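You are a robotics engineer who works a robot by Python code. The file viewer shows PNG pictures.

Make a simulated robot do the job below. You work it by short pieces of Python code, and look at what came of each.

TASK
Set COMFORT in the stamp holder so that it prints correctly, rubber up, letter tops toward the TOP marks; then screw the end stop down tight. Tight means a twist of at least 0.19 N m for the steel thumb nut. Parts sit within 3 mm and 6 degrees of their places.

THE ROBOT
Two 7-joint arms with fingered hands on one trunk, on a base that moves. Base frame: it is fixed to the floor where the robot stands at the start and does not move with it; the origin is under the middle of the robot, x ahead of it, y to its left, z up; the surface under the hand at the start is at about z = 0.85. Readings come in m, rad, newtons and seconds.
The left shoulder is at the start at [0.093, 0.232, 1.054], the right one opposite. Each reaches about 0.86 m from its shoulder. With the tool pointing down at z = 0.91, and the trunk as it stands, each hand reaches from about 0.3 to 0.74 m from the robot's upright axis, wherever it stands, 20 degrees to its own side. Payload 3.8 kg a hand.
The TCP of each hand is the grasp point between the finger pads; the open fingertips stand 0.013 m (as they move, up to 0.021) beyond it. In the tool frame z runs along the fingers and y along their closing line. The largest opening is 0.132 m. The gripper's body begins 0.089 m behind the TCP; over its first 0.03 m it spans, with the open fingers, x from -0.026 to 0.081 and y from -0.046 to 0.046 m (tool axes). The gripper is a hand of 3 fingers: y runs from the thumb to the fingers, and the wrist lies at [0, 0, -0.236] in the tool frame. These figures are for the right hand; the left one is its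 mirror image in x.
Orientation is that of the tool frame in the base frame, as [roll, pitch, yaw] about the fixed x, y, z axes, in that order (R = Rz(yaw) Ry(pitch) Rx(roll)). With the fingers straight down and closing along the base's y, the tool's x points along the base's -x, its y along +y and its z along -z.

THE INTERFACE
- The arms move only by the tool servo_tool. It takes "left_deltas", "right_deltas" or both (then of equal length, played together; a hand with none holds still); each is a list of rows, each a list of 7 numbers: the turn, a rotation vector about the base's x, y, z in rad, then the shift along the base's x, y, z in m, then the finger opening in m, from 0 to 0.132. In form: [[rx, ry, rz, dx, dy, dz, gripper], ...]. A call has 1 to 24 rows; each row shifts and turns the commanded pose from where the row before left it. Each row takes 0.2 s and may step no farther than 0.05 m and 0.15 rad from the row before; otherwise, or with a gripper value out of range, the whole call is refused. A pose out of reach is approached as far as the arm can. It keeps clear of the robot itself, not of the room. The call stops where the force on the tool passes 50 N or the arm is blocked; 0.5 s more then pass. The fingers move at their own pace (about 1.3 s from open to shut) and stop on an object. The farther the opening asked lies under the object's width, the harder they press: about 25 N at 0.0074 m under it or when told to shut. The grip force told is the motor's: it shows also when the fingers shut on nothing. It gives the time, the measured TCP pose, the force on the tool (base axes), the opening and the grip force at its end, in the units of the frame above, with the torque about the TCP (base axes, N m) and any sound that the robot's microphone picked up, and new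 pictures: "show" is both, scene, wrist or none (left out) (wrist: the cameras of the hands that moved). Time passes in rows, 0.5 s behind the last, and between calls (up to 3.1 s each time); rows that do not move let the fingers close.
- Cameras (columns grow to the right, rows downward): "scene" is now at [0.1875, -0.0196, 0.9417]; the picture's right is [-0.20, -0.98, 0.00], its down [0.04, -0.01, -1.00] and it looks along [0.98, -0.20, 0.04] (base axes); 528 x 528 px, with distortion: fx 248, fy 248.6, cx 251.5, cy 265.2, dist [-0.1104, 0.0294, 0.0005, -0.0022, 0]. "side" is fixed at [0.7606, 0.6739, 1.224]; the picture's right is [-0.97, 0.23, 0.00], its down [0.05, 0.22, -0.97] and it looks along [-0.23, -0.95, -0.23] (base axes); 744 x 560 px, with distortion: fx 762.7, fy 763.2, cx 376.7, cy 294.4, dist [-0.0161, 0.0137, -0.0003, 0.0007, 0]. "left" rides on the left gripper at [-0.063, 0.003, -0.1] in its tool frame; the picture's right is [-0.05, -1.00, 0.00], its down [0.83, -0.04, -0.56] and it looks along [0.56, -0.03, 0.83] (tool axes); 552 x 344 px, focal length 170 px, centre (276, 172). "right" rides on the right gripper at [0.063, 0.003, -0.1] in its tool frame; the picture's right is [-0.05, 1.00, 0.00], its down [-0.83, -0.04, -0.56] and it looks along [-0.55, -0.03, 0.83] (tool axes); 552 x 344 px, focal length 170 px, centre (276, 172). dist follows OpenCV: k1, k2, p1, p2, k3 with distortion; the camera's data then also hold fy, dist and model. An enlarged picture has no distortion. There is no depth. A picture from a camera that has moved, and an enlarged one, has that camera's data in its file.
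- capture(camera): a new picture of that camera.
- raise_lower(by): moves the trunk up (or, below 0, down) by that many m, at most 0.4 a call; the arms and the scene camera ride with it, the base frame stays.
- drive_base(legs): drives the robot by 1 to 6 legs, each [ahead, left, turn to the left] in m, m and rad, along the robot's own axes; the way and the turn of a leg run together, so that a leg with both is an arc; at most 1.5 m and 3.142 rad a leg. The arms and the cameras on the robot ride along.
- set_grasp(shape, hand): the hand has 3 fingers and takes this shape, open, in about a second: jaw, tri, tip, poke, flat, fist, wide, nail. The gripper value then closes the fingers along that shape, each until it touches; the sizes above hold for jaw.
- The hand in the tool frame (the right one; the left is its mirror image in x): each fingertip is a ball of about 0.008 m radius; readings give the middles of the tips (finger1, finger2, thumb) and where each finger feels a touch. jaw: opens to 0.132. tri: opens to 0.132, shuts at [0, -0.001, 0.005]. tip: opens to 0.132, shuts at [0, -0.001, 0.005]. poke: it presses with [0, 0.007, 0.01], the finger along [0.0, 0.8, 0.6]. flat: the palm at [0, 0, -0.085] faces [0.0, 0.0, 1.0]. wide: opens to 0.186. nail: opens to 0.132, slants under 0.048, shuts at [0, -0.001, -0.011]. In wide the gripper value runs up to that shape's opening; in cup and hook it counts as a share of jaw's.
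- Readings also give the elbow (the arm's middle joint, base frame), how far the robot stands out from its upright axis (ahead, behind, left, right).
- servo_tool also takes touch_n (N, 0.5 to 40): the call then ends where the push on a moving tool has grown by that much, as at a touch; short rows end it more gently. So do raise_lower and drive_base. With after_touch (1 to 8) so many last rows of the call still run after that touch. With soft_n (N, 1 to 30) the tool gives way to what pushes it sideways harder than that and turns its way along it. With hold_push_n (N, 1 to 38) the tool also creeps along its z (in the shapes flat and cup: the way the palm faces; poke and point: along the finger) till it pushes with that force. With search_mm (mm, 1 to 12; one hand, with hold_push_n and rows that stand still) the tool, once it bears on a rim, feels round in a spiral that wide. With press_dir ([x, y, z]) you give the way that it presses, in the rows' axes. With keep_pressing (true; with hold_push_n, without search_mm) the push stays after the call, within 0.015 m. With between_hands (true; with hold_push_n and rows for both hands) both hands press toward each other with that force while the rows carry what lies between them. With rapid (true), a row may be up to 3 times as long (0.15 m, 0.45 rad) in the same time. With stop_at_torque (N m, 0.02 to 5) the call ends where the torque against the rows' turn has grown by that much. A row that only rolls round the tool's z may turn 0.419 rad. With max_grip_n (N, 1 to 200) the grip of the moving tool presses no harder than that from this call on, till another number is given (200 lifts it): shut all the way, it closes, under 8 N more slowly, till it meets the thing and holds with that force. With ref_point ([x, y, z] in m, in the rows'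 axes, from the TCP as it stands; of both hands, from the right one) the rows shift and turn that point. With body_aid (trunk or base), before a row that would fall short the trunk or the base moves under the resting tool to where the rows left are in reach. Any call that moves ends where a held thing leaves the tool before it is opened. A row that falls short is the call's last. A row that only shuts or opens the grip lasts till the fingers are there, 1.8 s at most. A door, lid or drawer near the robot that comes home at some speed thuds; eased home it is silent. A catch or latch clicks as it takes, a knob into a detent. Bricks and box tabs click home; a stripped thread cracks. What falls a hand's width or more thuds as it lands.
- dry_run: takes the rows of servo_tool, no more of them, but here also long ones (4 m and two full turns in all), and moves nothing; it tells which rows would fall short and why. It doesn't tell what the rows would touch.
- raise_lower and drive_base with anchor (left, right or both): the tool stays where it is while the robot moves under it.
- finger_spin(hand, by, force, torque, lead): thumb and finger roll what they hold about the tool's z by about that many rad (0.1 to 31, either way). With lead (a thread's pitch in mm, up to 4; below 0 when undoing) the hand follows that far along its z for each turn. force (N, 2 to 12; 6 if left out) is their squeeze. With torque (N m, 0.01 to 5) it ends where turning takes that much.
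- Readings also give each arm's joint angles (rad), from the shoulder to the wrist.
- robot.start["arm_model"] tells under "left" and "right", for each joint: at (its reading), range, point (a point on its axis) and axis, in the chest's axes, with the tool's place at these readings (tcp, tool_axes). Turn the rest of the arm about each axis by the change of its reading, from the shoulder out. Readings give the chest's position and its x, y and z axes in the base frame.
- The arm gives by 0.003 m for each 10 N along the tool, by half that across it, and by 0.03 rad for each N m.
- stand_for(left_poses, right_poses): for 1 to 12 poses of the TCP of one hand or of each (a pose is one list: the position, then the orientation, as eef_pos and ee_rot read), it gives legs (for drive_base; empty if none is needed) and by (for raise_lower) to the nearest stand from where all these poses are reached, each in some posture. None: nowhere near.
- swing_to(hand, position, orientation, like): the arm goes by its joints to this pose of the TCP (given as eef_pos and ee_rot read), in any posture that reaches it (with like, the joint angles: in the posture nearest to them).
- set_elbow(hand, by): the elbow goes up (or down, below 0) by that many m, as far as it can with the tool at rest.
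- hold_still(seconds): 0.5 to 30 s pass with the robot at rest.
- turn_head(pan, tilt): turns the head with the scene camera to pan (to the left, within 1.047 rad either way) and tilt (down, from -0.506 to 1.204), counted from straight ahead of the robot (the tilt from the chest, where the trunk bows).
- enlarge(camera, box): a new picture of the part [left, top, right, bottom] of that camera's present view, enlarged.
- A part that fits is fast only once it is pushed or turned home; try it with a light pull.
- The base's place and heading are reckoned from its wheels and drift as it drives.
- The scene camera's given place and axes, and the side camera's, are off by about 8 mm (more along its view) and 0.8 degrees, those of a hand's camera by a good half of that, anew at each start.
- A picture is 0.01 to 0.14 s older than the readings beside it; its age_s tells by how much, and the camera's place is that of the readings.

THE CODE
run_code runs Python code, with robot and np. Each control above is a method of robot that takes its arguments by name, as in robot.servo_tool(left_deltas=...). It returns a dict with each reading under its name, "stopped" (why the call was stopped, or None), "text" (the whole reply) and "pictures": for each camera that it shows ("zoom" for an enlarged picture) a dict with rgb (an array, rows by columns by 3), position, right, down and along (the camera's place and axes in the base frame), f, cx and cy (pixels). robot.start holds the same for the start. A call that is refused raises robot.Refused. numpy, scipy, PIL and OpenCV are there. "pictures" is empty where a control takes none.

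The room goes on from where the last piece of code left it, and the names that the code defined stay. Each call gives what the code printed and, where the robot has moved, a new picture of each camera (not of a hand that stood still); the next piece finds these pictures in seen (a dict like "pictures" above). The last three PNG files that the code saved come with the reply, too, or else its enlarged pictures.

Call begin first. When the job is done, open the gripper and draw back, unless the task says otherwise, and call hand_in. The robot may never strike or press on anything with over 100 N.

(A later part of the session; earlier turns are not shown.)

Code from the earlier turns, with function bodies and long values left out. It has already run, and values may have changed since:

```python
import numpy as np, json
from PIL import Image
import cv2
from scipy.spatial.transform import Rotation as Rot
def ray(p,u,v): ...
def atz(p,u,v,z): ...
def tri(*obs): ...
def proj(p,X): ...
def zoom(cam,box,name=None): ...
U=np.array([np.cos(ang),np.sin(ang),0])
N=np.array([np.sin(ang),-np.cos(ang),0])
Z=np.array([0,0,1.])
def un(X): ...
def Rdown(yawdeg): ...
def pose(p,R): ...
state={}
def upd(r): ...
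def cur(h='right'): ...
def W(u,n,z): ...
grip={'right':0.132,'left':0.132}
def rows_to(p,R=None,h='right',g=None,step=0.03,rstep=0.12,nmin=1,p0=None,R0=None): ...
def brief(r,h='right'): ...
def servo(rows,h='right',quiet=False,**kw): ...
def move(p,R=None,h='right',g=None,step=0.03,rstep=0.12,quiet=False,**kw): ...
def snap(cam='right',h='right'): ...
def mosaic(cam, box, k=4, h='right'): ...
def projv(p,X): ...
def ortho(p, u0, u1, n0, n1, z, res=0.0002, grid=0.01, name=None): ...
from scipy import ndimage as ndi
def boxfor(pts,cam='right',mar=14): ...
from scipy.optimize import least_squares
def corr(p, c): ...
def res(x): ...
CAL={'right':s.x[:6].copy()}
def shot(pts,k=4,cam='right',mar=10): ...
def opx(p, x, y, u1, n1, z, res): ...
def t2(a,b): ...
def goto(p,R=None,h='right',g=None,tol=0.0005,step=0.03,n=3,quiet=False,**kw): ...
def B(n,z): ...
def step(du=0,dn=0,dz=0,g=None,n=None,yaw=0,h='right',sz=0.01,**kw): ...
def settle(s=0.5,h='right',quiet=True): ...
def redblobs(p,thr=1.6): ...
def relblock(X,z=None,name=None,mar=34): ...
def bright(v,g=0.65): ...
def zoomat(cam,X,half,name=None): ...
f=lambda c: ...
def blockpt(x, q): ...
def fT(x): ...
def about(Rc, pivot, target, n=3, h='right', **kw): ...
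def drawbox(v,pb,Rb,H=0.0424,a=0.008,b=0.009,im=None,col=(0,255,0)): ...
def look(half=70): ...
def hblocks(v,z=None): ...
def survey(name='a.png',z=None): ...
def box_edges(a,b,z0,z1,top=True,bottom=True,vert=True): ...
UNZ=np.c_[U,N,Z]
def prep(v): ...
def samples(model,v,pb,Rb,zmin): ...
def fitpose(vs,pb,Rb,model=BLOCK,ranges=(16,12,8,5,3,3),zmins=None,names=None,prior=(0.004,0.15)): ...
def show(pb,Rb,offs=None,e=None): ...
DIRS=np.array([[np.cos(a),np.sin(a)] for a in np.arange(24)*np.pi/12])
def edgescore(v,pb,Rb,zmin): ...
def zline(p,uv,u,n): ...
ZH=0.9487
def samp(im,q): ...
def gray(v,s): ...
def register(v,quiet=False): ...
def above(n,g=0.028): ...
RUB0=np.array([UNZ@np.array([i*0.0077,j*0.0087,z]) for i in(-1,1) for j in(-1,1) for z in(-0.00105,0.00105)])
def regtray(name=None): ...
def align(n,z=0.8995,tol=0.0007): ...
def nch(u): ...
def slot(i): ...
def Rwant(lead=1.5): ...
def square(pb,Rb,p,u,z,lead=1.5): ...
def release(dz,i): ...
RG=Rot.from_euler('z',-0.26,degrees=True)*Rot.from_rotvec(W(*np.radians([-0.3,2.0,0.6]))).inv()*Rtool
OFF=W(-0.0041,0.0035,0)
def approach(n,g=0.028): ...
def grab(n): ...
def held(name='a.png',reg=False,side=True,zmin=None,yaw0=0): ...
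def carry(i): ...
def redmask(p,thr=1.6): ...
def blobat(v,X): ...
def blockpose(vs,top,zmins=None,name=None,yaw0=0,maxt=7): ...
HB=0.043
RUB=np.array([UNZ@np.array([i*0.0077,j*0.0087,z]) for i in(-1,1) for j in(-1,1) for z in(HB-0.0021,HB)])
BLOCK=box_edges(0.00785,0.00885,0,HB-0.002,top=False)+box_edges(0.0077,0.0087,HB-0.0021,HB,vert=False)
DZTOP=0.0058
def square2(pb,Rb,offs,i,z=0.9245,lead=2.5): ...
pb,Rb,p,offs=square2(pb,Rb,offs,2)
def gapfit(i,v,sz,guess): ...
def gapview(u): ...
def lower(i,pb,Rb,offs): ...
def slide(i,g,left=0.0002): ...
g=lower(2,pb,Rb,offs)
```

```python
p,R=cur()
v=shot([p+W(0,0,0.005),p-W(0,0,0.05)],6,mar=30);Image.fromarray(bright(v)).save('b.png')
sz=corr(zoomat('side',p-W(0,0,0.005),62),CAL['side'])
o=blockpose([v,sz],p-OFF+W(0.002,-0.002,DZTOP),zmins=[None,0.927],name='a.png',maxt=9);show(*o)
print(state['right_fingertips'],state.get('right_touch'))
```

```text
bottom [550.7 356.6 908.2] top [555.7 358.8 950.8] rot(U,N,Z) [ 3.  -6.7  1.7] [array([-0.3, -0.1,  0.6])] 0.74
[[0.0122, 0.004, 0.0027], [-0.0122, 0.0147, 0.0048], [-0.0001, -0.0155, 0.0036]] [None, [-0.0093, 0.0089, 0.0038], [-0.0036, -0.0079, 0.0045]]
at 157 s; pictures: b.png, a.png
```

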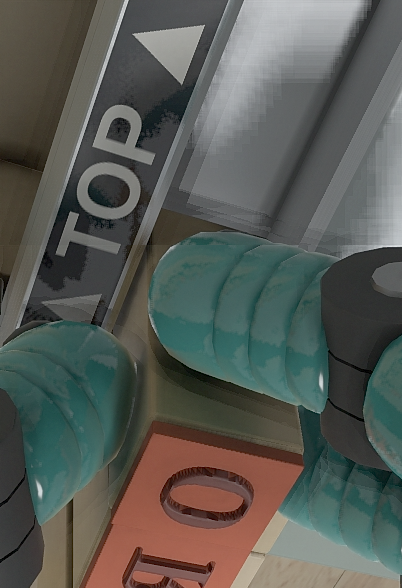

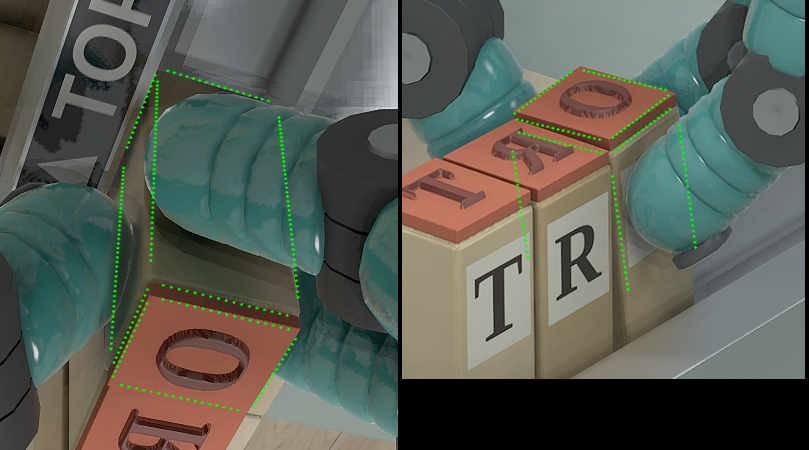

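```python
pb,Rb=o[0],o[1];top=pb+Rb.apply(Z*HB)
about(Rot.from_rotvec(U*np.radians(-3)+Z*np.radians(-1.5)),top,top+W(-0.0008,0,0.0005),n=2);settle()
about(Rot.from_rotvec(N*np.radians(8)),top,top,n=4);settle()
def pose_in(i,name='b.png'):
    p,R=cur()
    v=shot([p+W(0,0,0.005),p-W(0,0,0.05)],6,mar=30)
    sz=corr(zoomat('side',p-W(0,0,0.005),62),CAL['side'])
    o=blockpose([v,sz],p-OFF+W(0.002,-0.002,DZTOP),zmins=[None,0.927],name=name,maxt=9);show(*o);return o
o=pose_in(2);gapview(slot(2));
```

```text
t=157.3 right un=[0.5492 0.3615 0.946 ] dR=[ 6.19 -0.35 23.71] F=[-0.6  0.5 -0.6] T=[ 0.009  0.021 -0.01 ] w=0.0099 gf=4.9 stop=None
t=159.0 right un=[0.5478 0.3624 0.9444] dR=[10.02 -7.7  24.  ] F=[ 0.3 -0.3  0.7] T=[-0.017 -0.027 -0.01 ] w=0.01 gf=5.2 stop=None
bottom [555.4 359.4 907.7] top [554.2 359.9 950.7] rot(U,N,Z) [ 0.6  1.5 -0.7] [array([-2.6,  0.4,  0.6])] 1.64
at 160 s; pictures: scene, right, side, b.png, a.png
```

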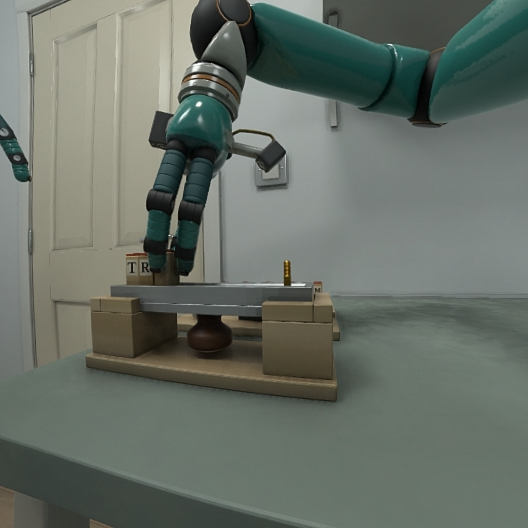

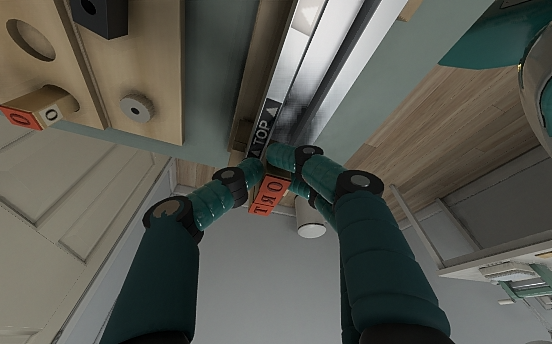

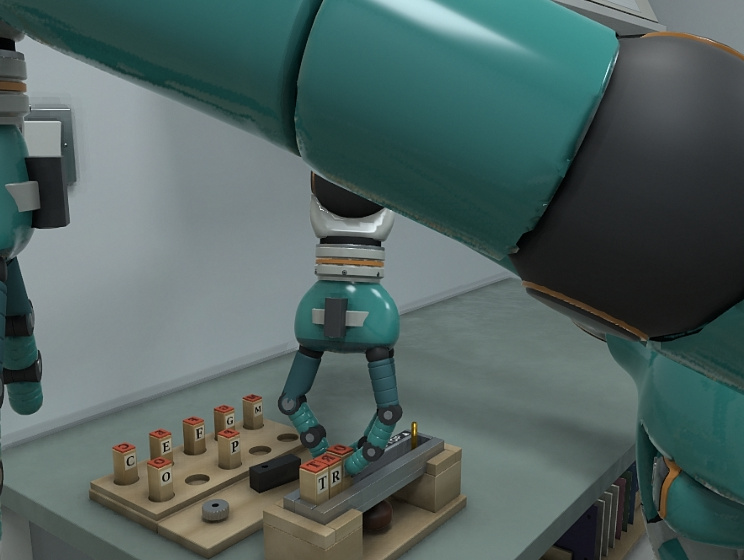

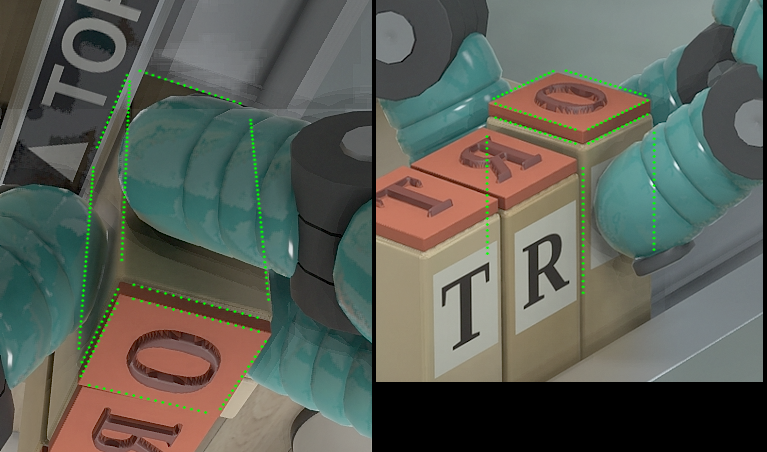

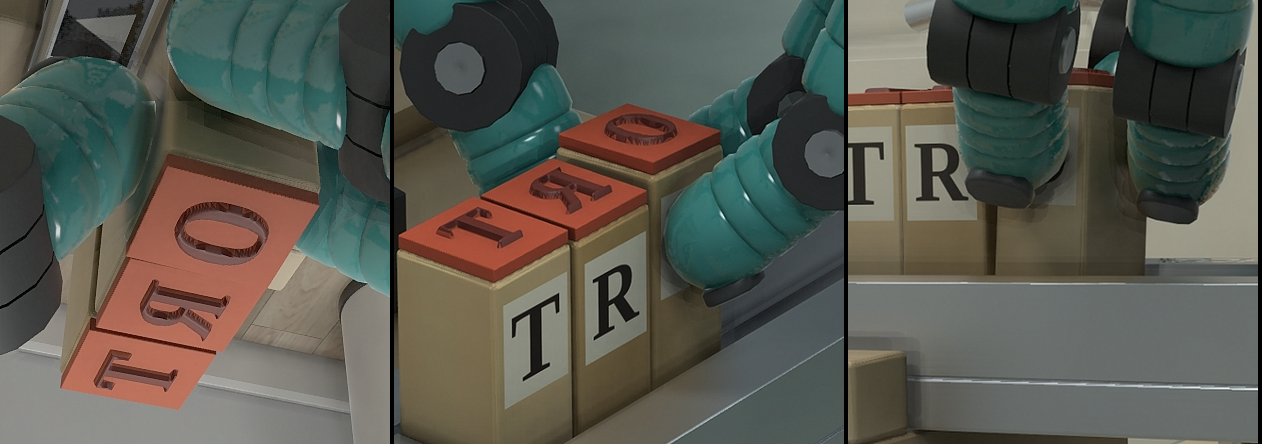

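```python
r=step(0.0012,-0.0002,-0.0004,sz=0.001,touch_n=2.5);settle();gapview(slot(2));
```

```text
t=160.3 right un=[0.5489 0.361  0.943 ] dR=[10.   -7.54 24.02] F=[ 0.1 -1.1  0.8] T=[ 0.018 -0.037  0.   ] w=0.0099 gf=5.5 stop=None
at 161 s; pictures: scene, side, a.png
```

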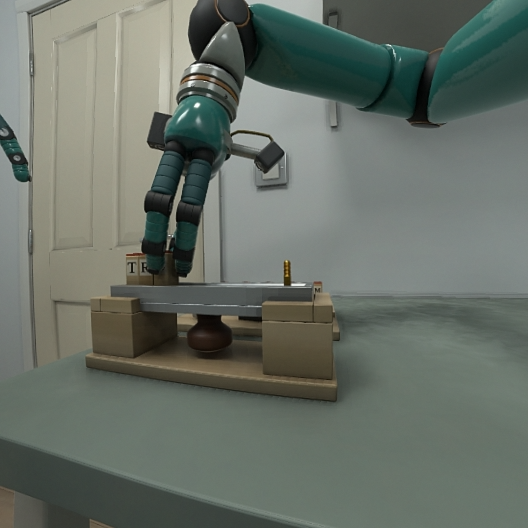

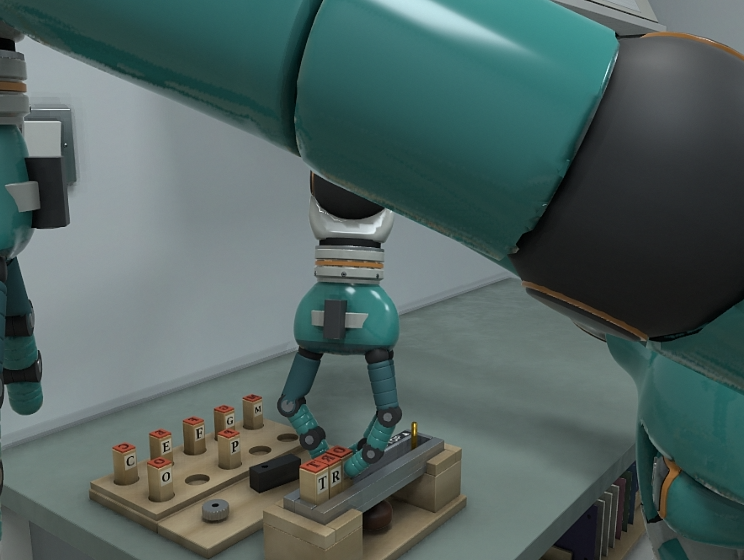

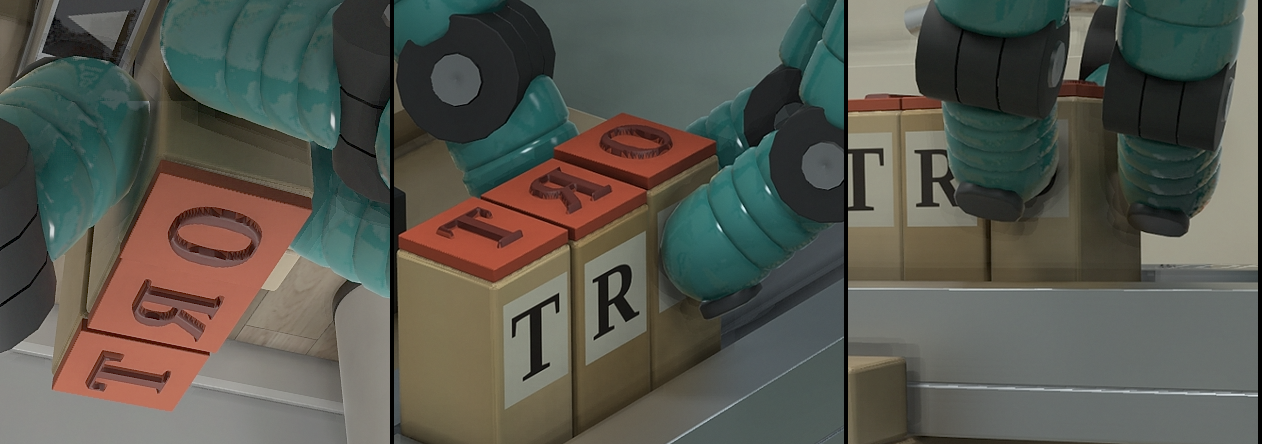

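```python
r=step(0.0006,0,0,sz=0.001,touch_n=2.5)
v=release(0.001,2)
```

```text
t=161.2 right un=[0.5488 0.3609 0.9429] dR=[10.   -7.54 24.02] F=[-0.7  0.2  0.5] T=[-0.018 -0.041  0.01 ] w=0.0099 gf=5.1 stop=None
register [-2.5  0.   0.3] 0.9 4646
at 167 s; pictures: scene, right, side, a.png
```

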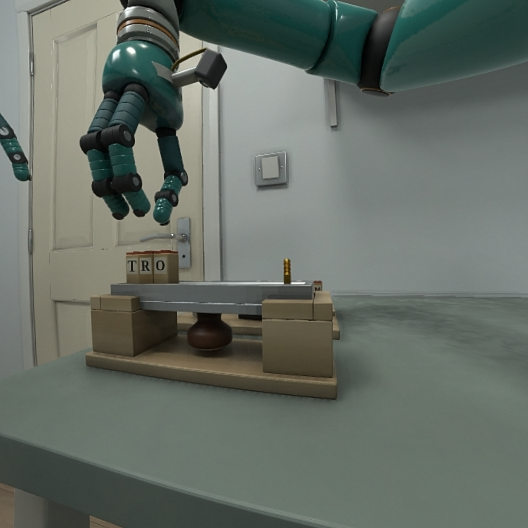

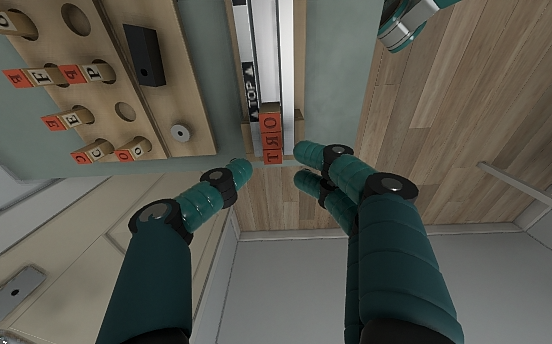

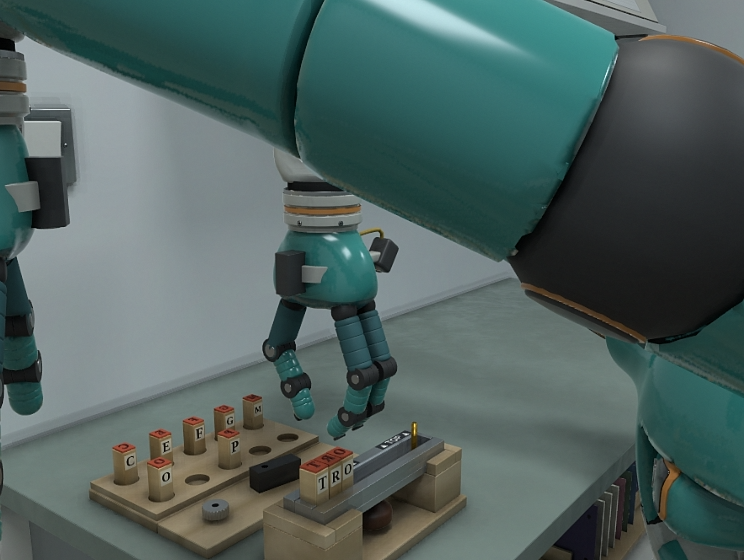

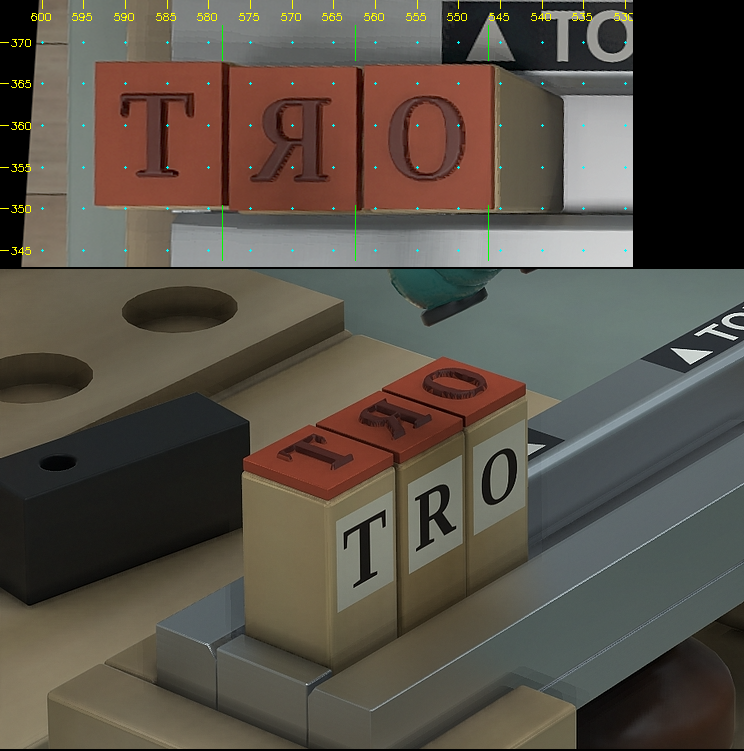

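```python
def align(n,z=0.8995,tol=0.0012):
    for i in range(4):
        pt=regtray();e=B(n,z)+OFF-pt
        if np.linalg.norm(e[:2])<tol and abs(e[2])<0.0015: break
        servo([[0,0,0,*(0.55*e),grip['right']]],quiet=True);settle()
    return pt
ok=approach('F')
zoomat('side',B('F',0.9),62,'b.png')
v=shot([cur()[0]],4,mar=68);Image.fromarray(bright(v)).save('a.png')
```

```text
true tcp [503.9 604.2 925.6] offset [-0.8  0.   0.7] ['C', 'E', 'F', 'G', 'O1'] 0.85 1.6
true tcp [506.2 608.1 897.2] offset [-0.7  0.1  1. ] ['C', 'E', 'F', 'G', 'O1'] 0.88 1.69
true tcp [506.6 606.4 897.8] offset [-0.1  0.9 -0.2] ['C', 'E', 'F', 'G', 'O1'] 0.9 1.69
true tcp [506.5 604.5 900.4] offset [-0.2  0.3  0.3] ['C', 'E', 'F', 'G', 'O1'] 0.9 1.81
true tcp [506.5 604.5 900.2] offset [-0.1  0.2  0.2] ['C', 'E', 'F', 'G', 'O1'] 0.88 1.68
at 177 s; pictures: scene, right, side, b.png, a.png
```

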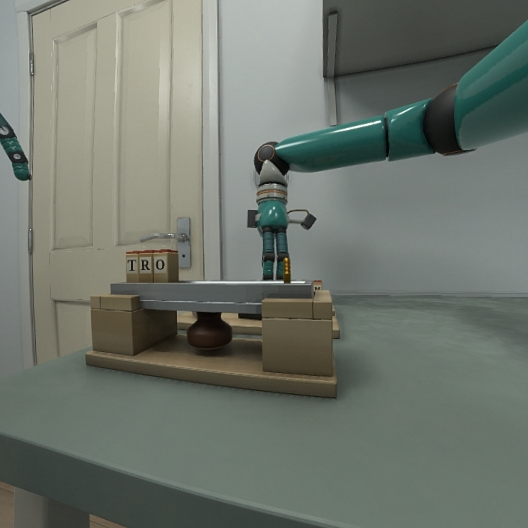

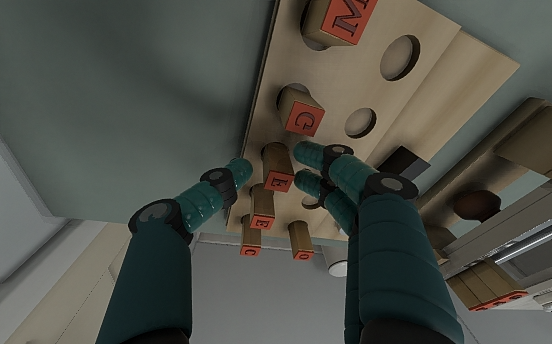

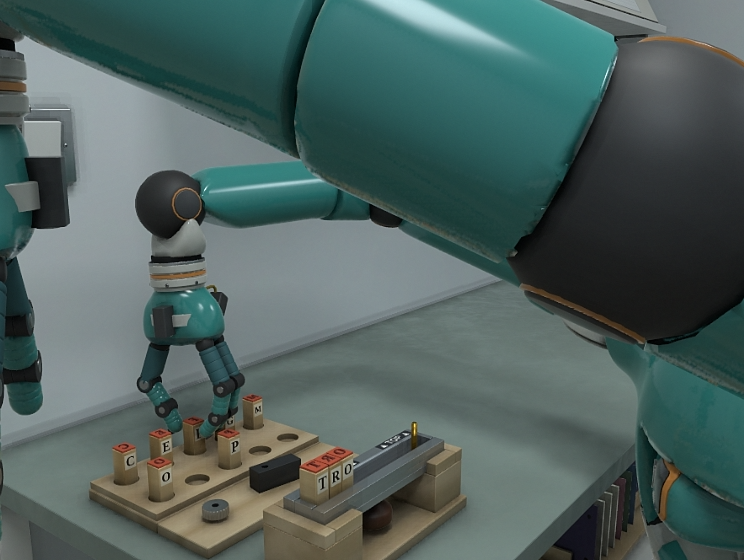

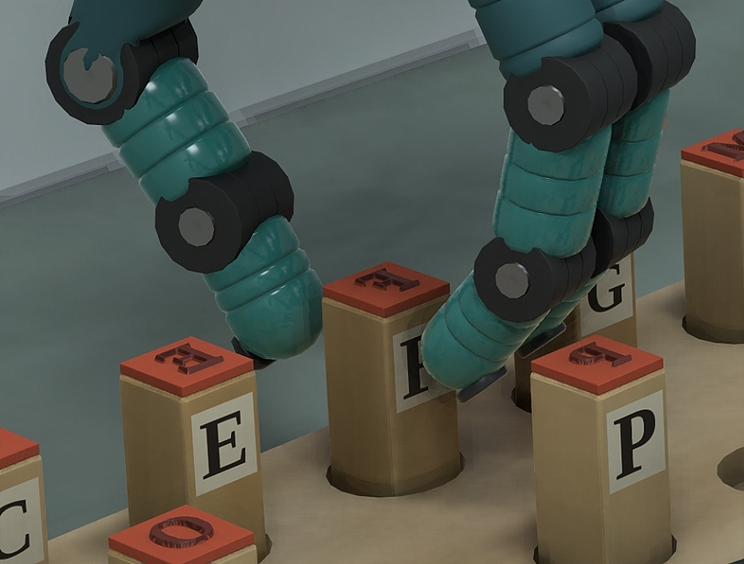

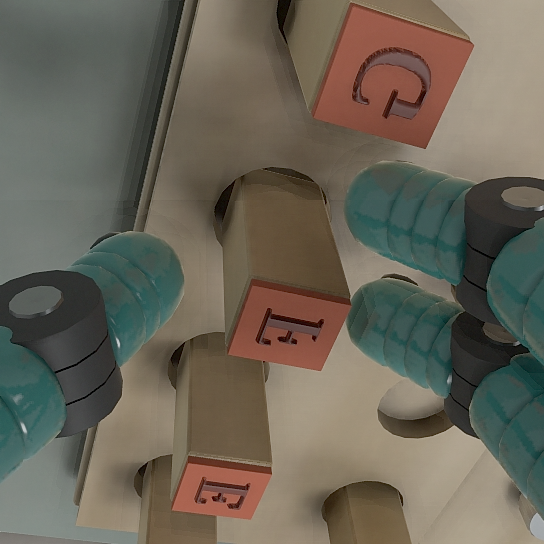

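```python
def carry(i):
    u=slot(i)-0.016
    r=step(0,0,0.018,sz=0.005,quiet=True,touch_n=4)
    if r['stopped']: print(r['stopped']);return
    step(0,0,0.076,sz=0.02,quiet=True)
    Rl=Rot.from_rotvec(N*np.radians(2.5)+U*np.radians(1)+Z*np.radians(3))*RG
    move(W(u-0.002,nch(u)+0.0045,0.997),Rl,step=0.025,quiet=True)
    r=move(W(u,nch(u)+0.0045,0.966),Rl,quiet=True,step=0.015);print(r['right_fingertips'],r.get('right_touch'));settle(1.0)
    return held()
grab('F')
pb,Rb,p,offs=carry(3)
pb,Rb,p,offs=square2(pb,Rb,offs,3)
```

```text
t=178.6 right un=[0.5069 0.6072 0.8999] dR=[ 5.3   1.71 20.76] F=[ 0.1  0.1 -0.3] T=[0.   0.   0.01] w=0.0106 gf=2.0 stop=None
[[0.0114, 0.0082, 0.0044], [-0.0117, 0.0153, 0.0049], [-0.0002, -0.0157, 0.0046]] None
[[0.0114, 0.0038, 0.0034], [-0.0126, 0.015, 0.0053], [0.0, -0.0142, 0.0042]] [None, [-0.0088, 0.0092, 0.0036], [-0.0031, -0.0089, 0.0044]]
bottom [531.  354.7 929.9] top [529.3 359.2 972.7] rot(U,N,Z) [ 5.9  2.2 -1.1] [array([-1.6,  0.4, -0.5])] 1.51
tcp [522.6 362.7 966.9]
bottom [530.6 358.7 925.6] top [528.6 358.4 968.5] rot(U,N,Z) [-0.3  2.7  0.1] [array([-1.3,  0.8, -1.6])] 1.45
tcp [524.7 361.6 963.1]
at 187 s; pictures: scene, right, side, a.png
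```

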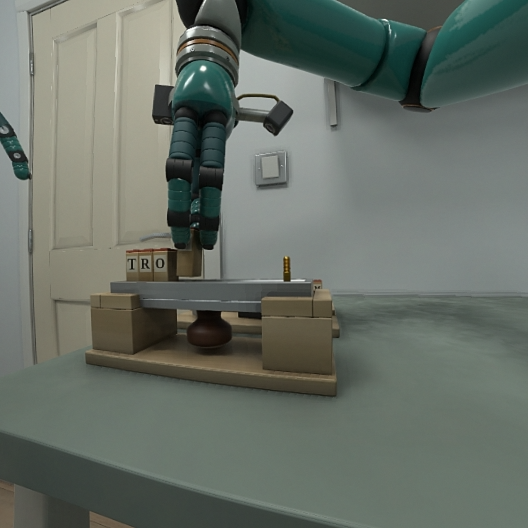

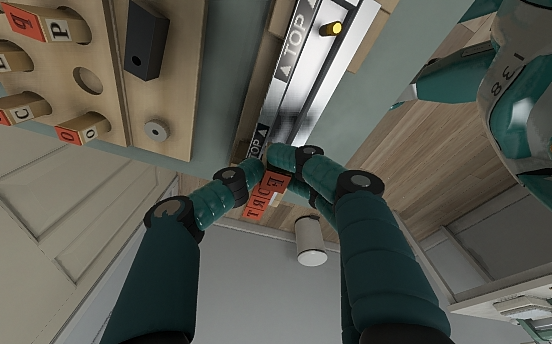

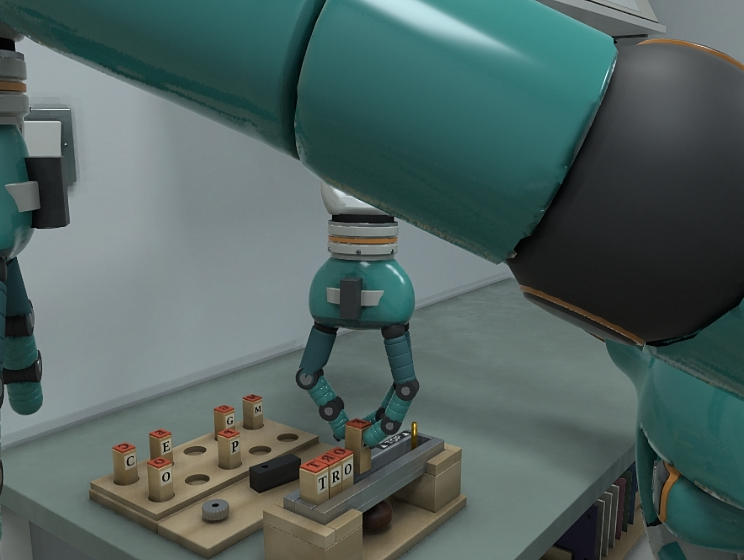

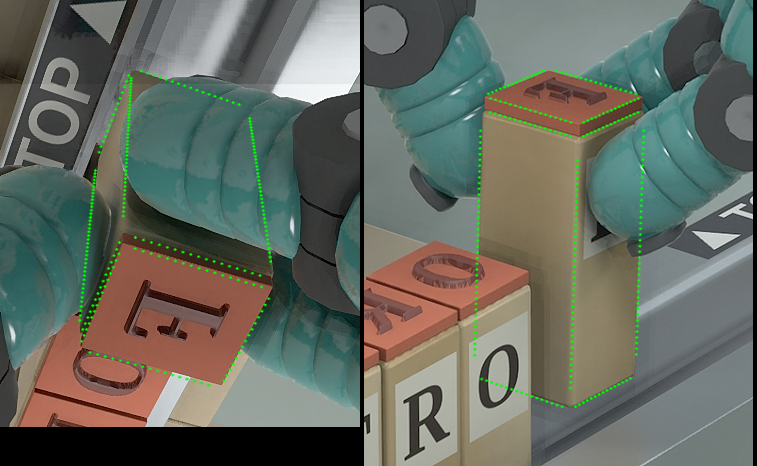

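```python
pb2=pb+W(0,0.0004,-0.0008)
g=lower(3,pb2,Rb,offs)
o=pose_in(3)
```

```text
t=188.0 right un=[0.5223 0.3617 0.945 ] dR=[ 3.12 -2.75 24.47] F=[ 0.1  0.1 -0.2] T=[-0.005  0.022 -0.01 ] w=0.0097 gf=4.8 stop=None
top gap 10.1 dn -0.1 dz 0.4 yaw 0.5 nb yaw -1.2 offs [2.1 0.6 0.9] [ 0.5  0.7 -0.8] rms 1.03
bottom [531.6 360.  907.4] top [529.7 359.  950.4] rot(U,N,Z) [-1.4  2.6  0.5] [array([-1.8,  0.4, -0.7])] 1.57
at 189 s; pictures: scene, right, side, a.png, b.png
```

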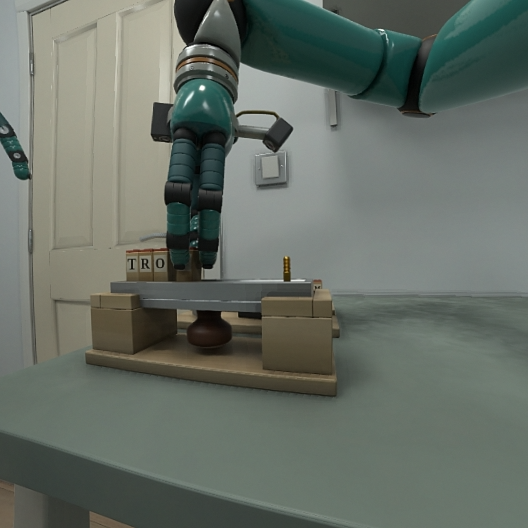

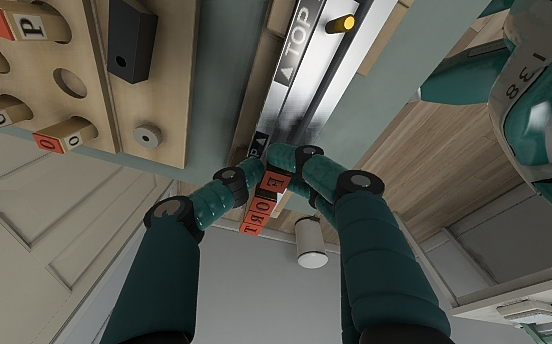

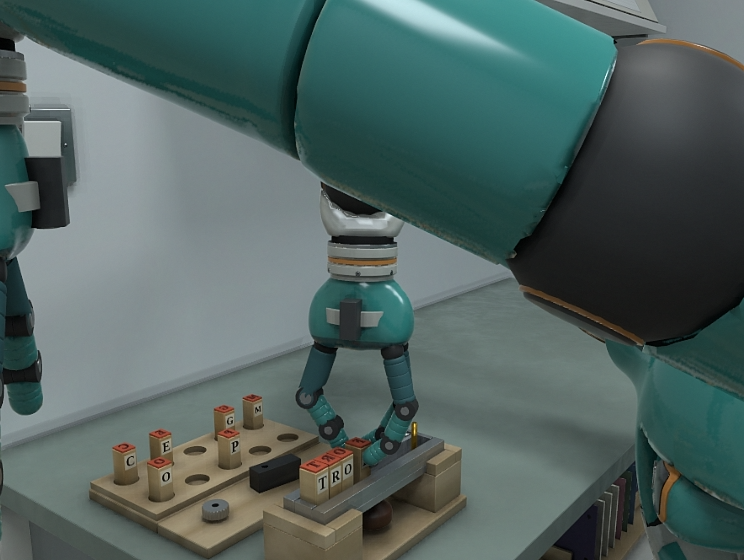

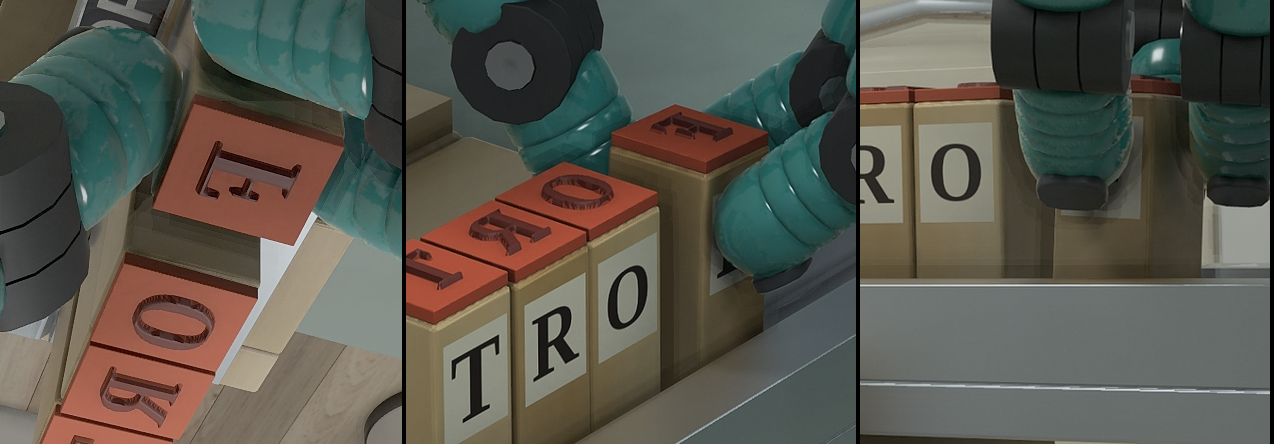

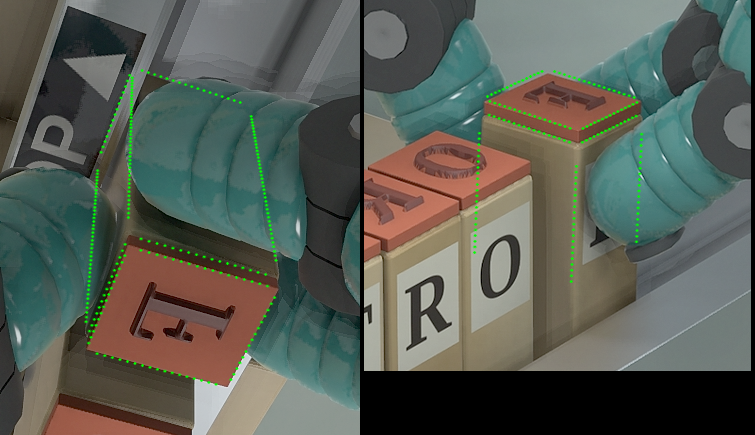

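```python
def slide2(i,g):
    gap,dn,dz=g
    up=max(0,0.0015-dz)*0.7
    if up>0.0002: step(0.001,0,up,quiet=True);gap-=0.001
    step(gap-0.0055,-0.4*dn,0,sz=0.002,touch_n=2.5,quiet=True);settle()
    v,sz,sc=gapview(slot(i));g=gapfit(i,v,sz,W(slot(i)-0.006,nch(slot(i)),ZH+0.0015))
    if g is None or not 0.001<g[0]<0.009: return
    step(g[0]-0.0001,0,0,sz=0.0015,touch_n=2.5);settle();gapview(slot(i));return g
g=slide2(3,g)
```

```text
top gap 5.6 dn -0.2 dz 1.6 yaw 0.2 nb yaw -1.2 offs [ 1.6 -0.4  0.1] [ 0.5  0.7 -0.7] rms 1.03
t=192.0 right un=[0.5344 0.3612 0.9472] dR=[ 3.13 -2.75 24.53] F=[-1.  -0.4  0.1] T=[ 0.008  0.006 -0.02 ] w=0.0097 gf=4.9 stop=None
at 193 s; pictures: scene, right, side, a.png
```

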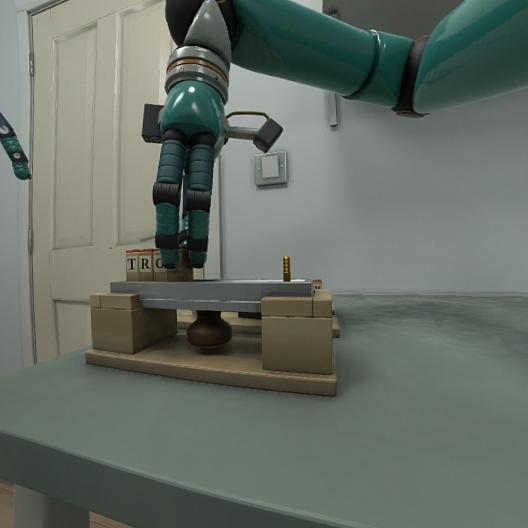

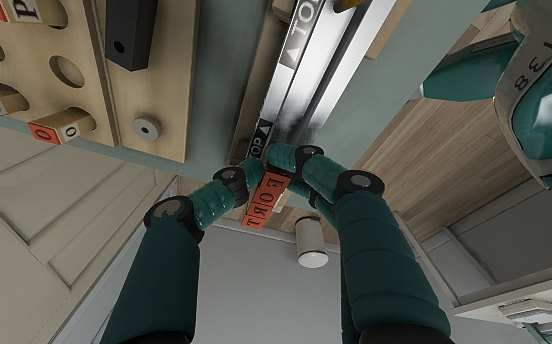

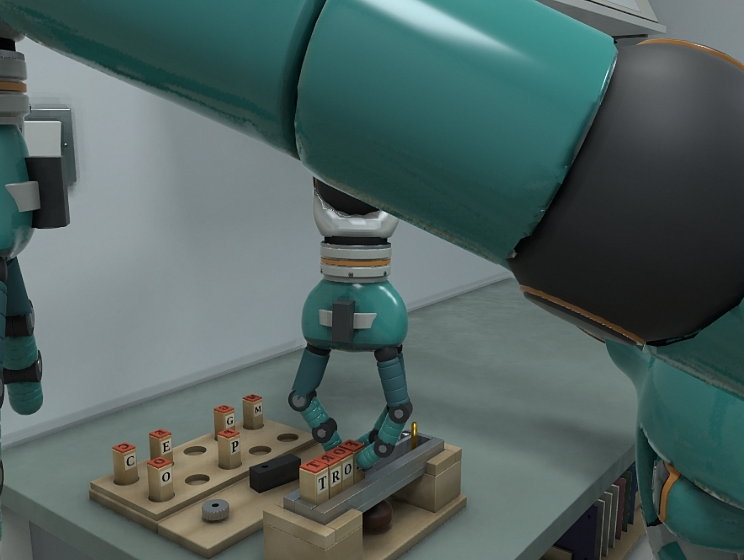

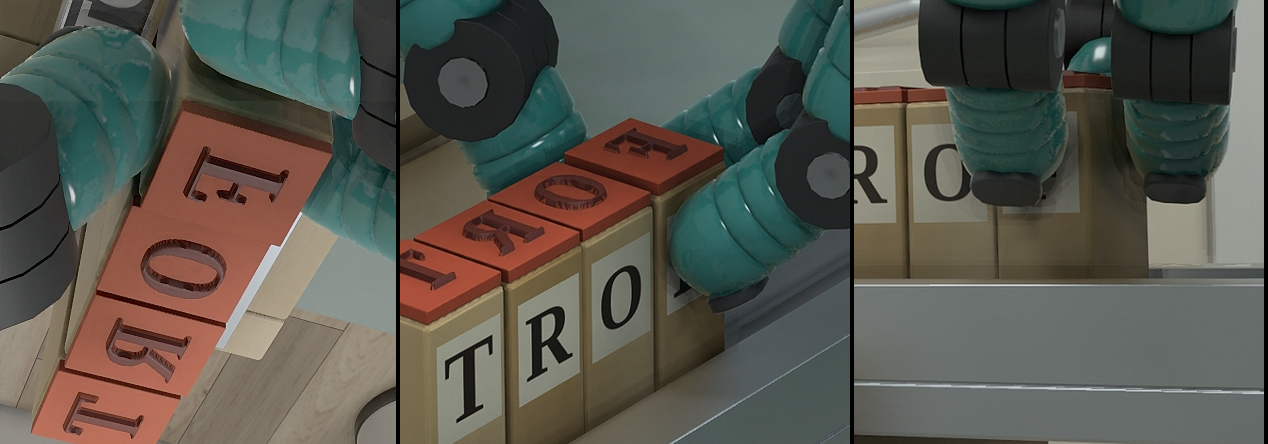

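```python
v=release(0.0008,3)
ok=approach('M')
v=shot([cur()[0]],4,mar=68);Image.fromarray(bright(v)).save('b.png')
```

```text
register [-0.4 -0.4 -0.4] 0.89 5940
true tcp [418.6 604.9 923.4] offset [ 0.3 -0.1 -1.4] ['C', 'E', 'G', 'M', 'O1', 'P'] 0.82 1.62
true tcp [416.1 607.7 901.1] offset [-0.3  0.2  0.2] ['C', 'E', 'G', 'M', 'P'] 0.92 1.6
true tcp [414.1 606.  899.8] offset [-1.5  0.6 -0.3] ['C', 'E', 'G', 'M', 'P'] 0.89 1.65
true tcp [417.6 605.2 898.9] offset [-1.5  0.5  0.1] ['E', 'G', 'M', 'P'] 0.91 1.55
at 207 s; pictures: scene, right, side, a.png, b.png
```

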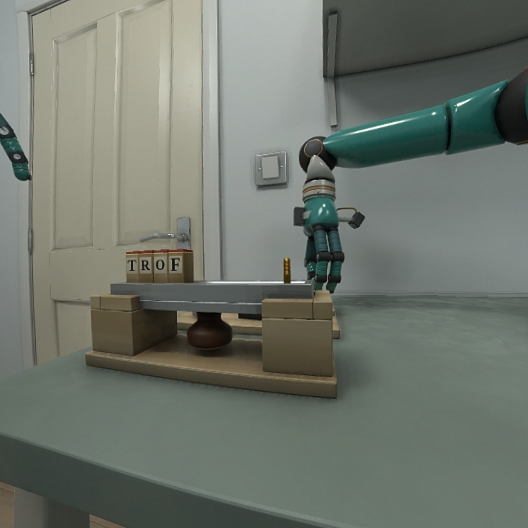

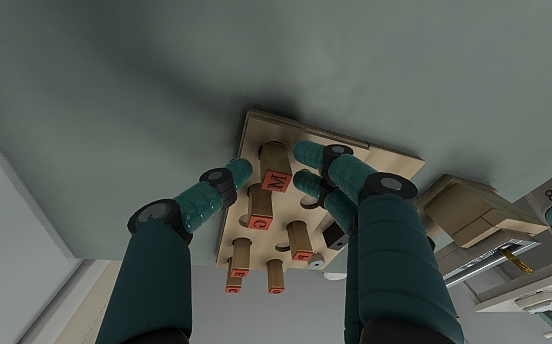

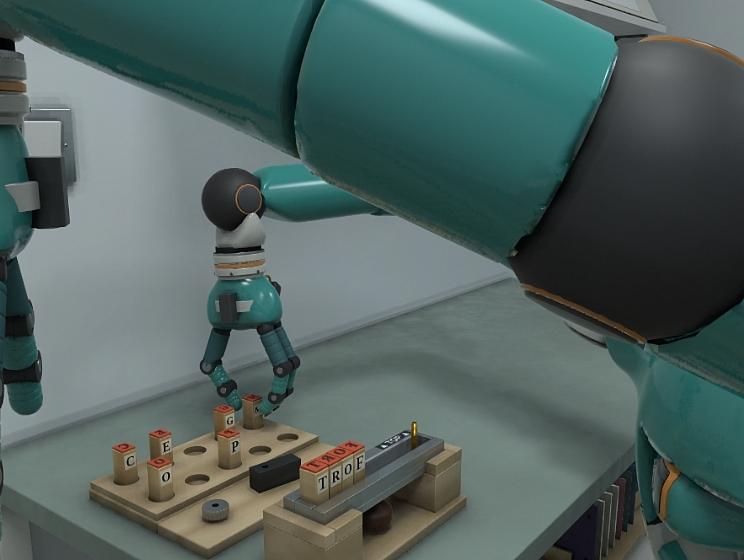

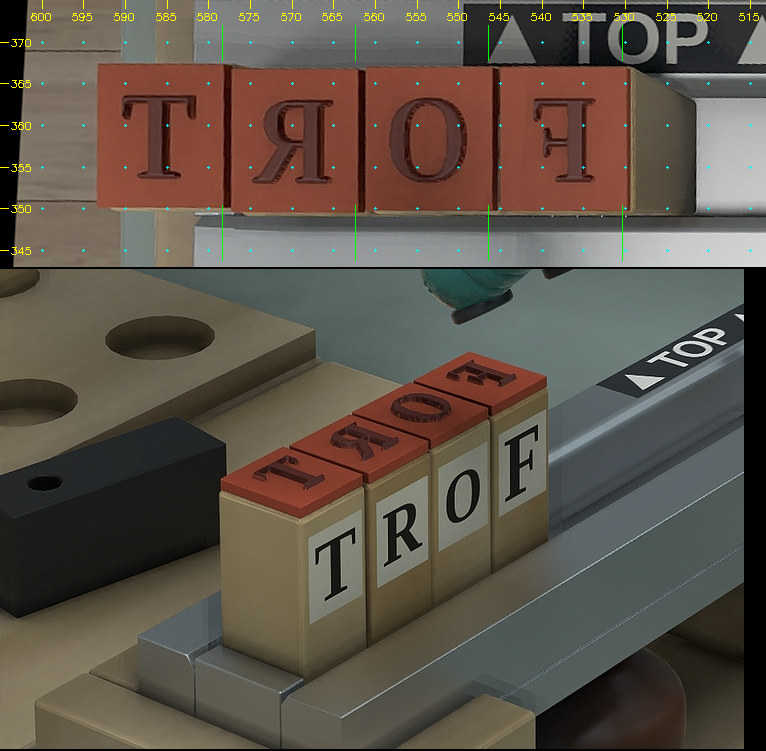

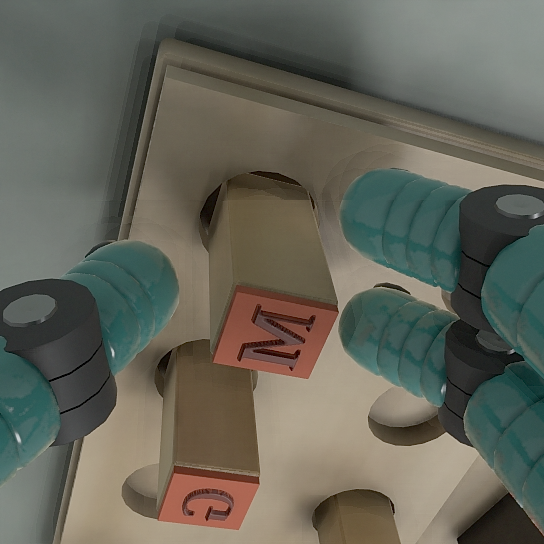

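```python
def bring(n,i):
    grab(n)
    pb,Rb,p,offs=carry(i)
    for k in range(3):
        pb,Rb,p,offs=square2(pb,Rb,offs,i)
        rv=np.degrees(un((Rb*Rwant(2.5).inv()).as_rotvec()))
        if np.abs(rv).max()<1.6 and abs(un(pb+0.5*offs[1])[1]-nch(slot(i)))<0.0015: return pb,Rb,p,offs
    print('not square');return pb,Rb,p,offs
pb,Rb,p,offs=bring('M',4)
```

```text
t=208.2 right un=[0.419  0.6047 0.8988] dR=[ 5.66  1.85 20.54] F=[-0.4  1.4 -0.5] T=[-0.029 -0.012  0.   ] w=0.0112 gf=2.1 stop=None
[[0.012, 0.0076, 0.0041], [-0.0126, 0.0163, 0.0051], [0.0007, -0.0167, 0.0044]] None
[[0.0119, 0.0035, 0.0051], [-0.0119, 0.0154, 0.0068], [-0.0003, -0.0149, 0.0042]] [[0.0053, 0.0005, 0.0043], [-0.0089, 0.0087, 0.0051], [-0.0035, -0.008, 0.0047]]
bottom [512.1 359.3 928.3] top [509.9 359.5 971.2] rot(U,N,Z) [0.4 3.  0.3] [array([-1.3,  0.6, -1.4])] 1.43
tcp [506.3 363.2 965.7]
bottom [516.6 358.9 926.2] top [514.3 359.  969.1] rot(U,N,Z) [0.1 3.1 0.1] [array([-1.9, -0.1, -1.1])] 1.46
tcp [510.1 361.8 963.5]
at 217 s; pictures: scene, right, side, a.png
```

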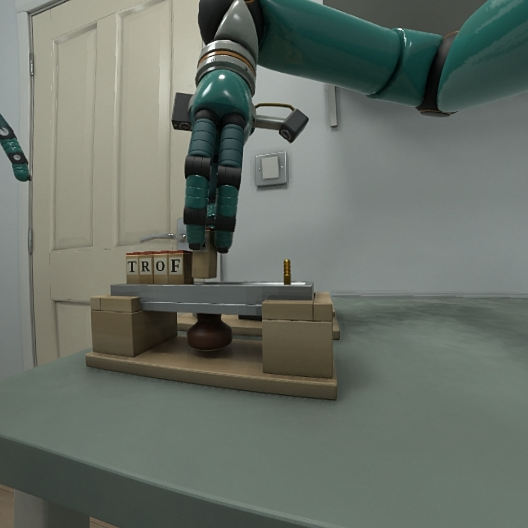

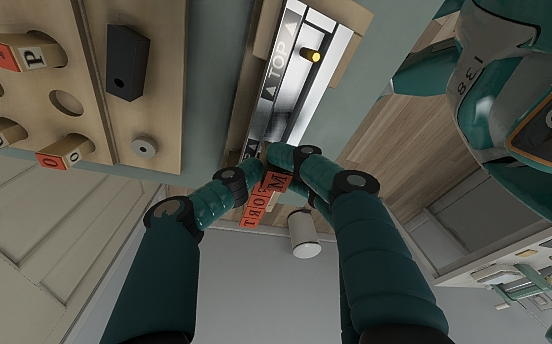

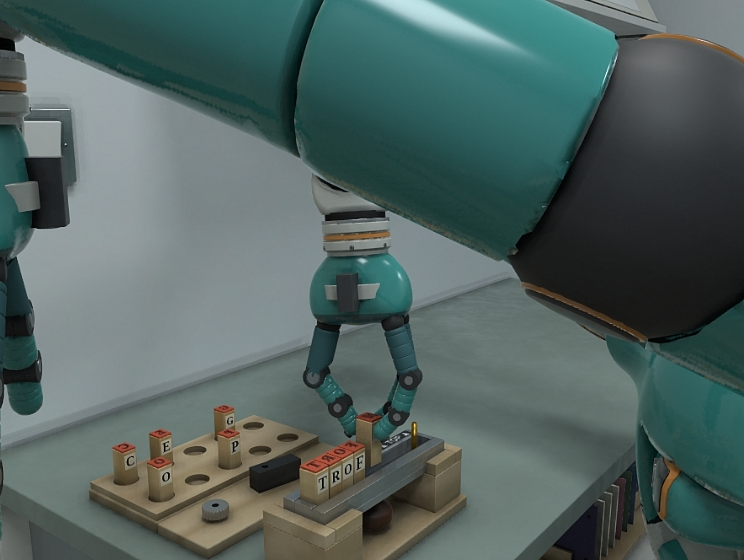

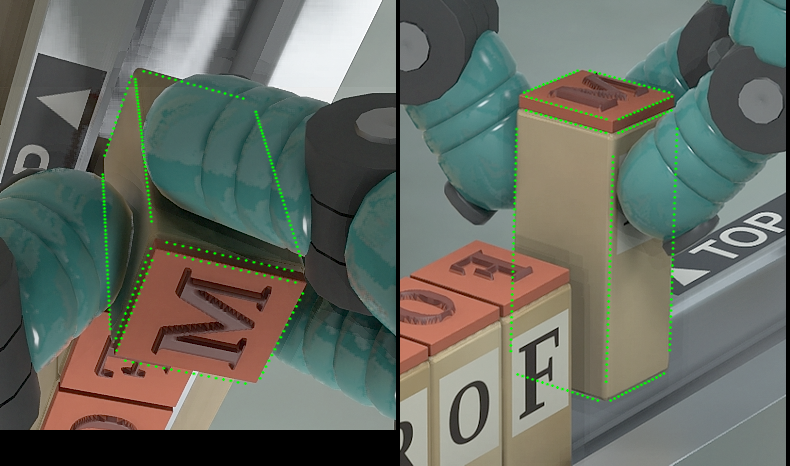

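```python
def lower(i,pb,Rb,offs):
    top=pb+Rb.apply(Z*HB)+0.7*offs[1];dz=ZH+0.0008+0.0022-top[2]
    r=step(0,np.clip(nch(slot(i))-un(pb+0.5*offs[1])[1],-0.001,0.001)*0.5,dz,sz=0.004,touch_n=2.5)
    if r['stopped']: gapview(slot(i));return None
    step(0.001,0,0,quiet=True);settle()
    v,sz,sc=gapview(slot(i));return gapfit(i,v,sz,top+W(0.001,0,dz))
g=lower(4,pb,Rb,offs)
if g and 0.005<g[0]<0.014 and -0.001<g[2]<0.005 and abs(g[1])<0.0016: g=slide2(4,g)
```

```text
t=218.0 right un=[0.5094 0.3634 0.946 ] dR=[ 7.88  0.54 23.06] F=[-0.1  0.   0. ] T=[ 0.013 -0.015 -0.06 ] w=0.0074 gf=4.6 stop=None
top gap 8.6 dn -0.2 dz 1.6 yaw 0.0 nb yaw -0.8 offs [ 1.3 -1.1  0.1] [ 0.3  0.6 -0.7] rms 0.91
top gap 6.4 dn -0.1 dz 1.5 yaw 0.5 nb yaw -0.2 offs [2.1 0.4 0.7] [ 0.4  0.7 -0.7] rms 0.99
t=221.7 right un=[0.5198 0.3628 0.9449] dR=[ 7.83  0.58 23.06] F=[-2.2 -0.2  0.6] T=[ 0.016 -0.065 -0.02 ] w=0.0074 gf=2.9 stop=None
at 222 s; pictures: scene, right, side, a.png
```

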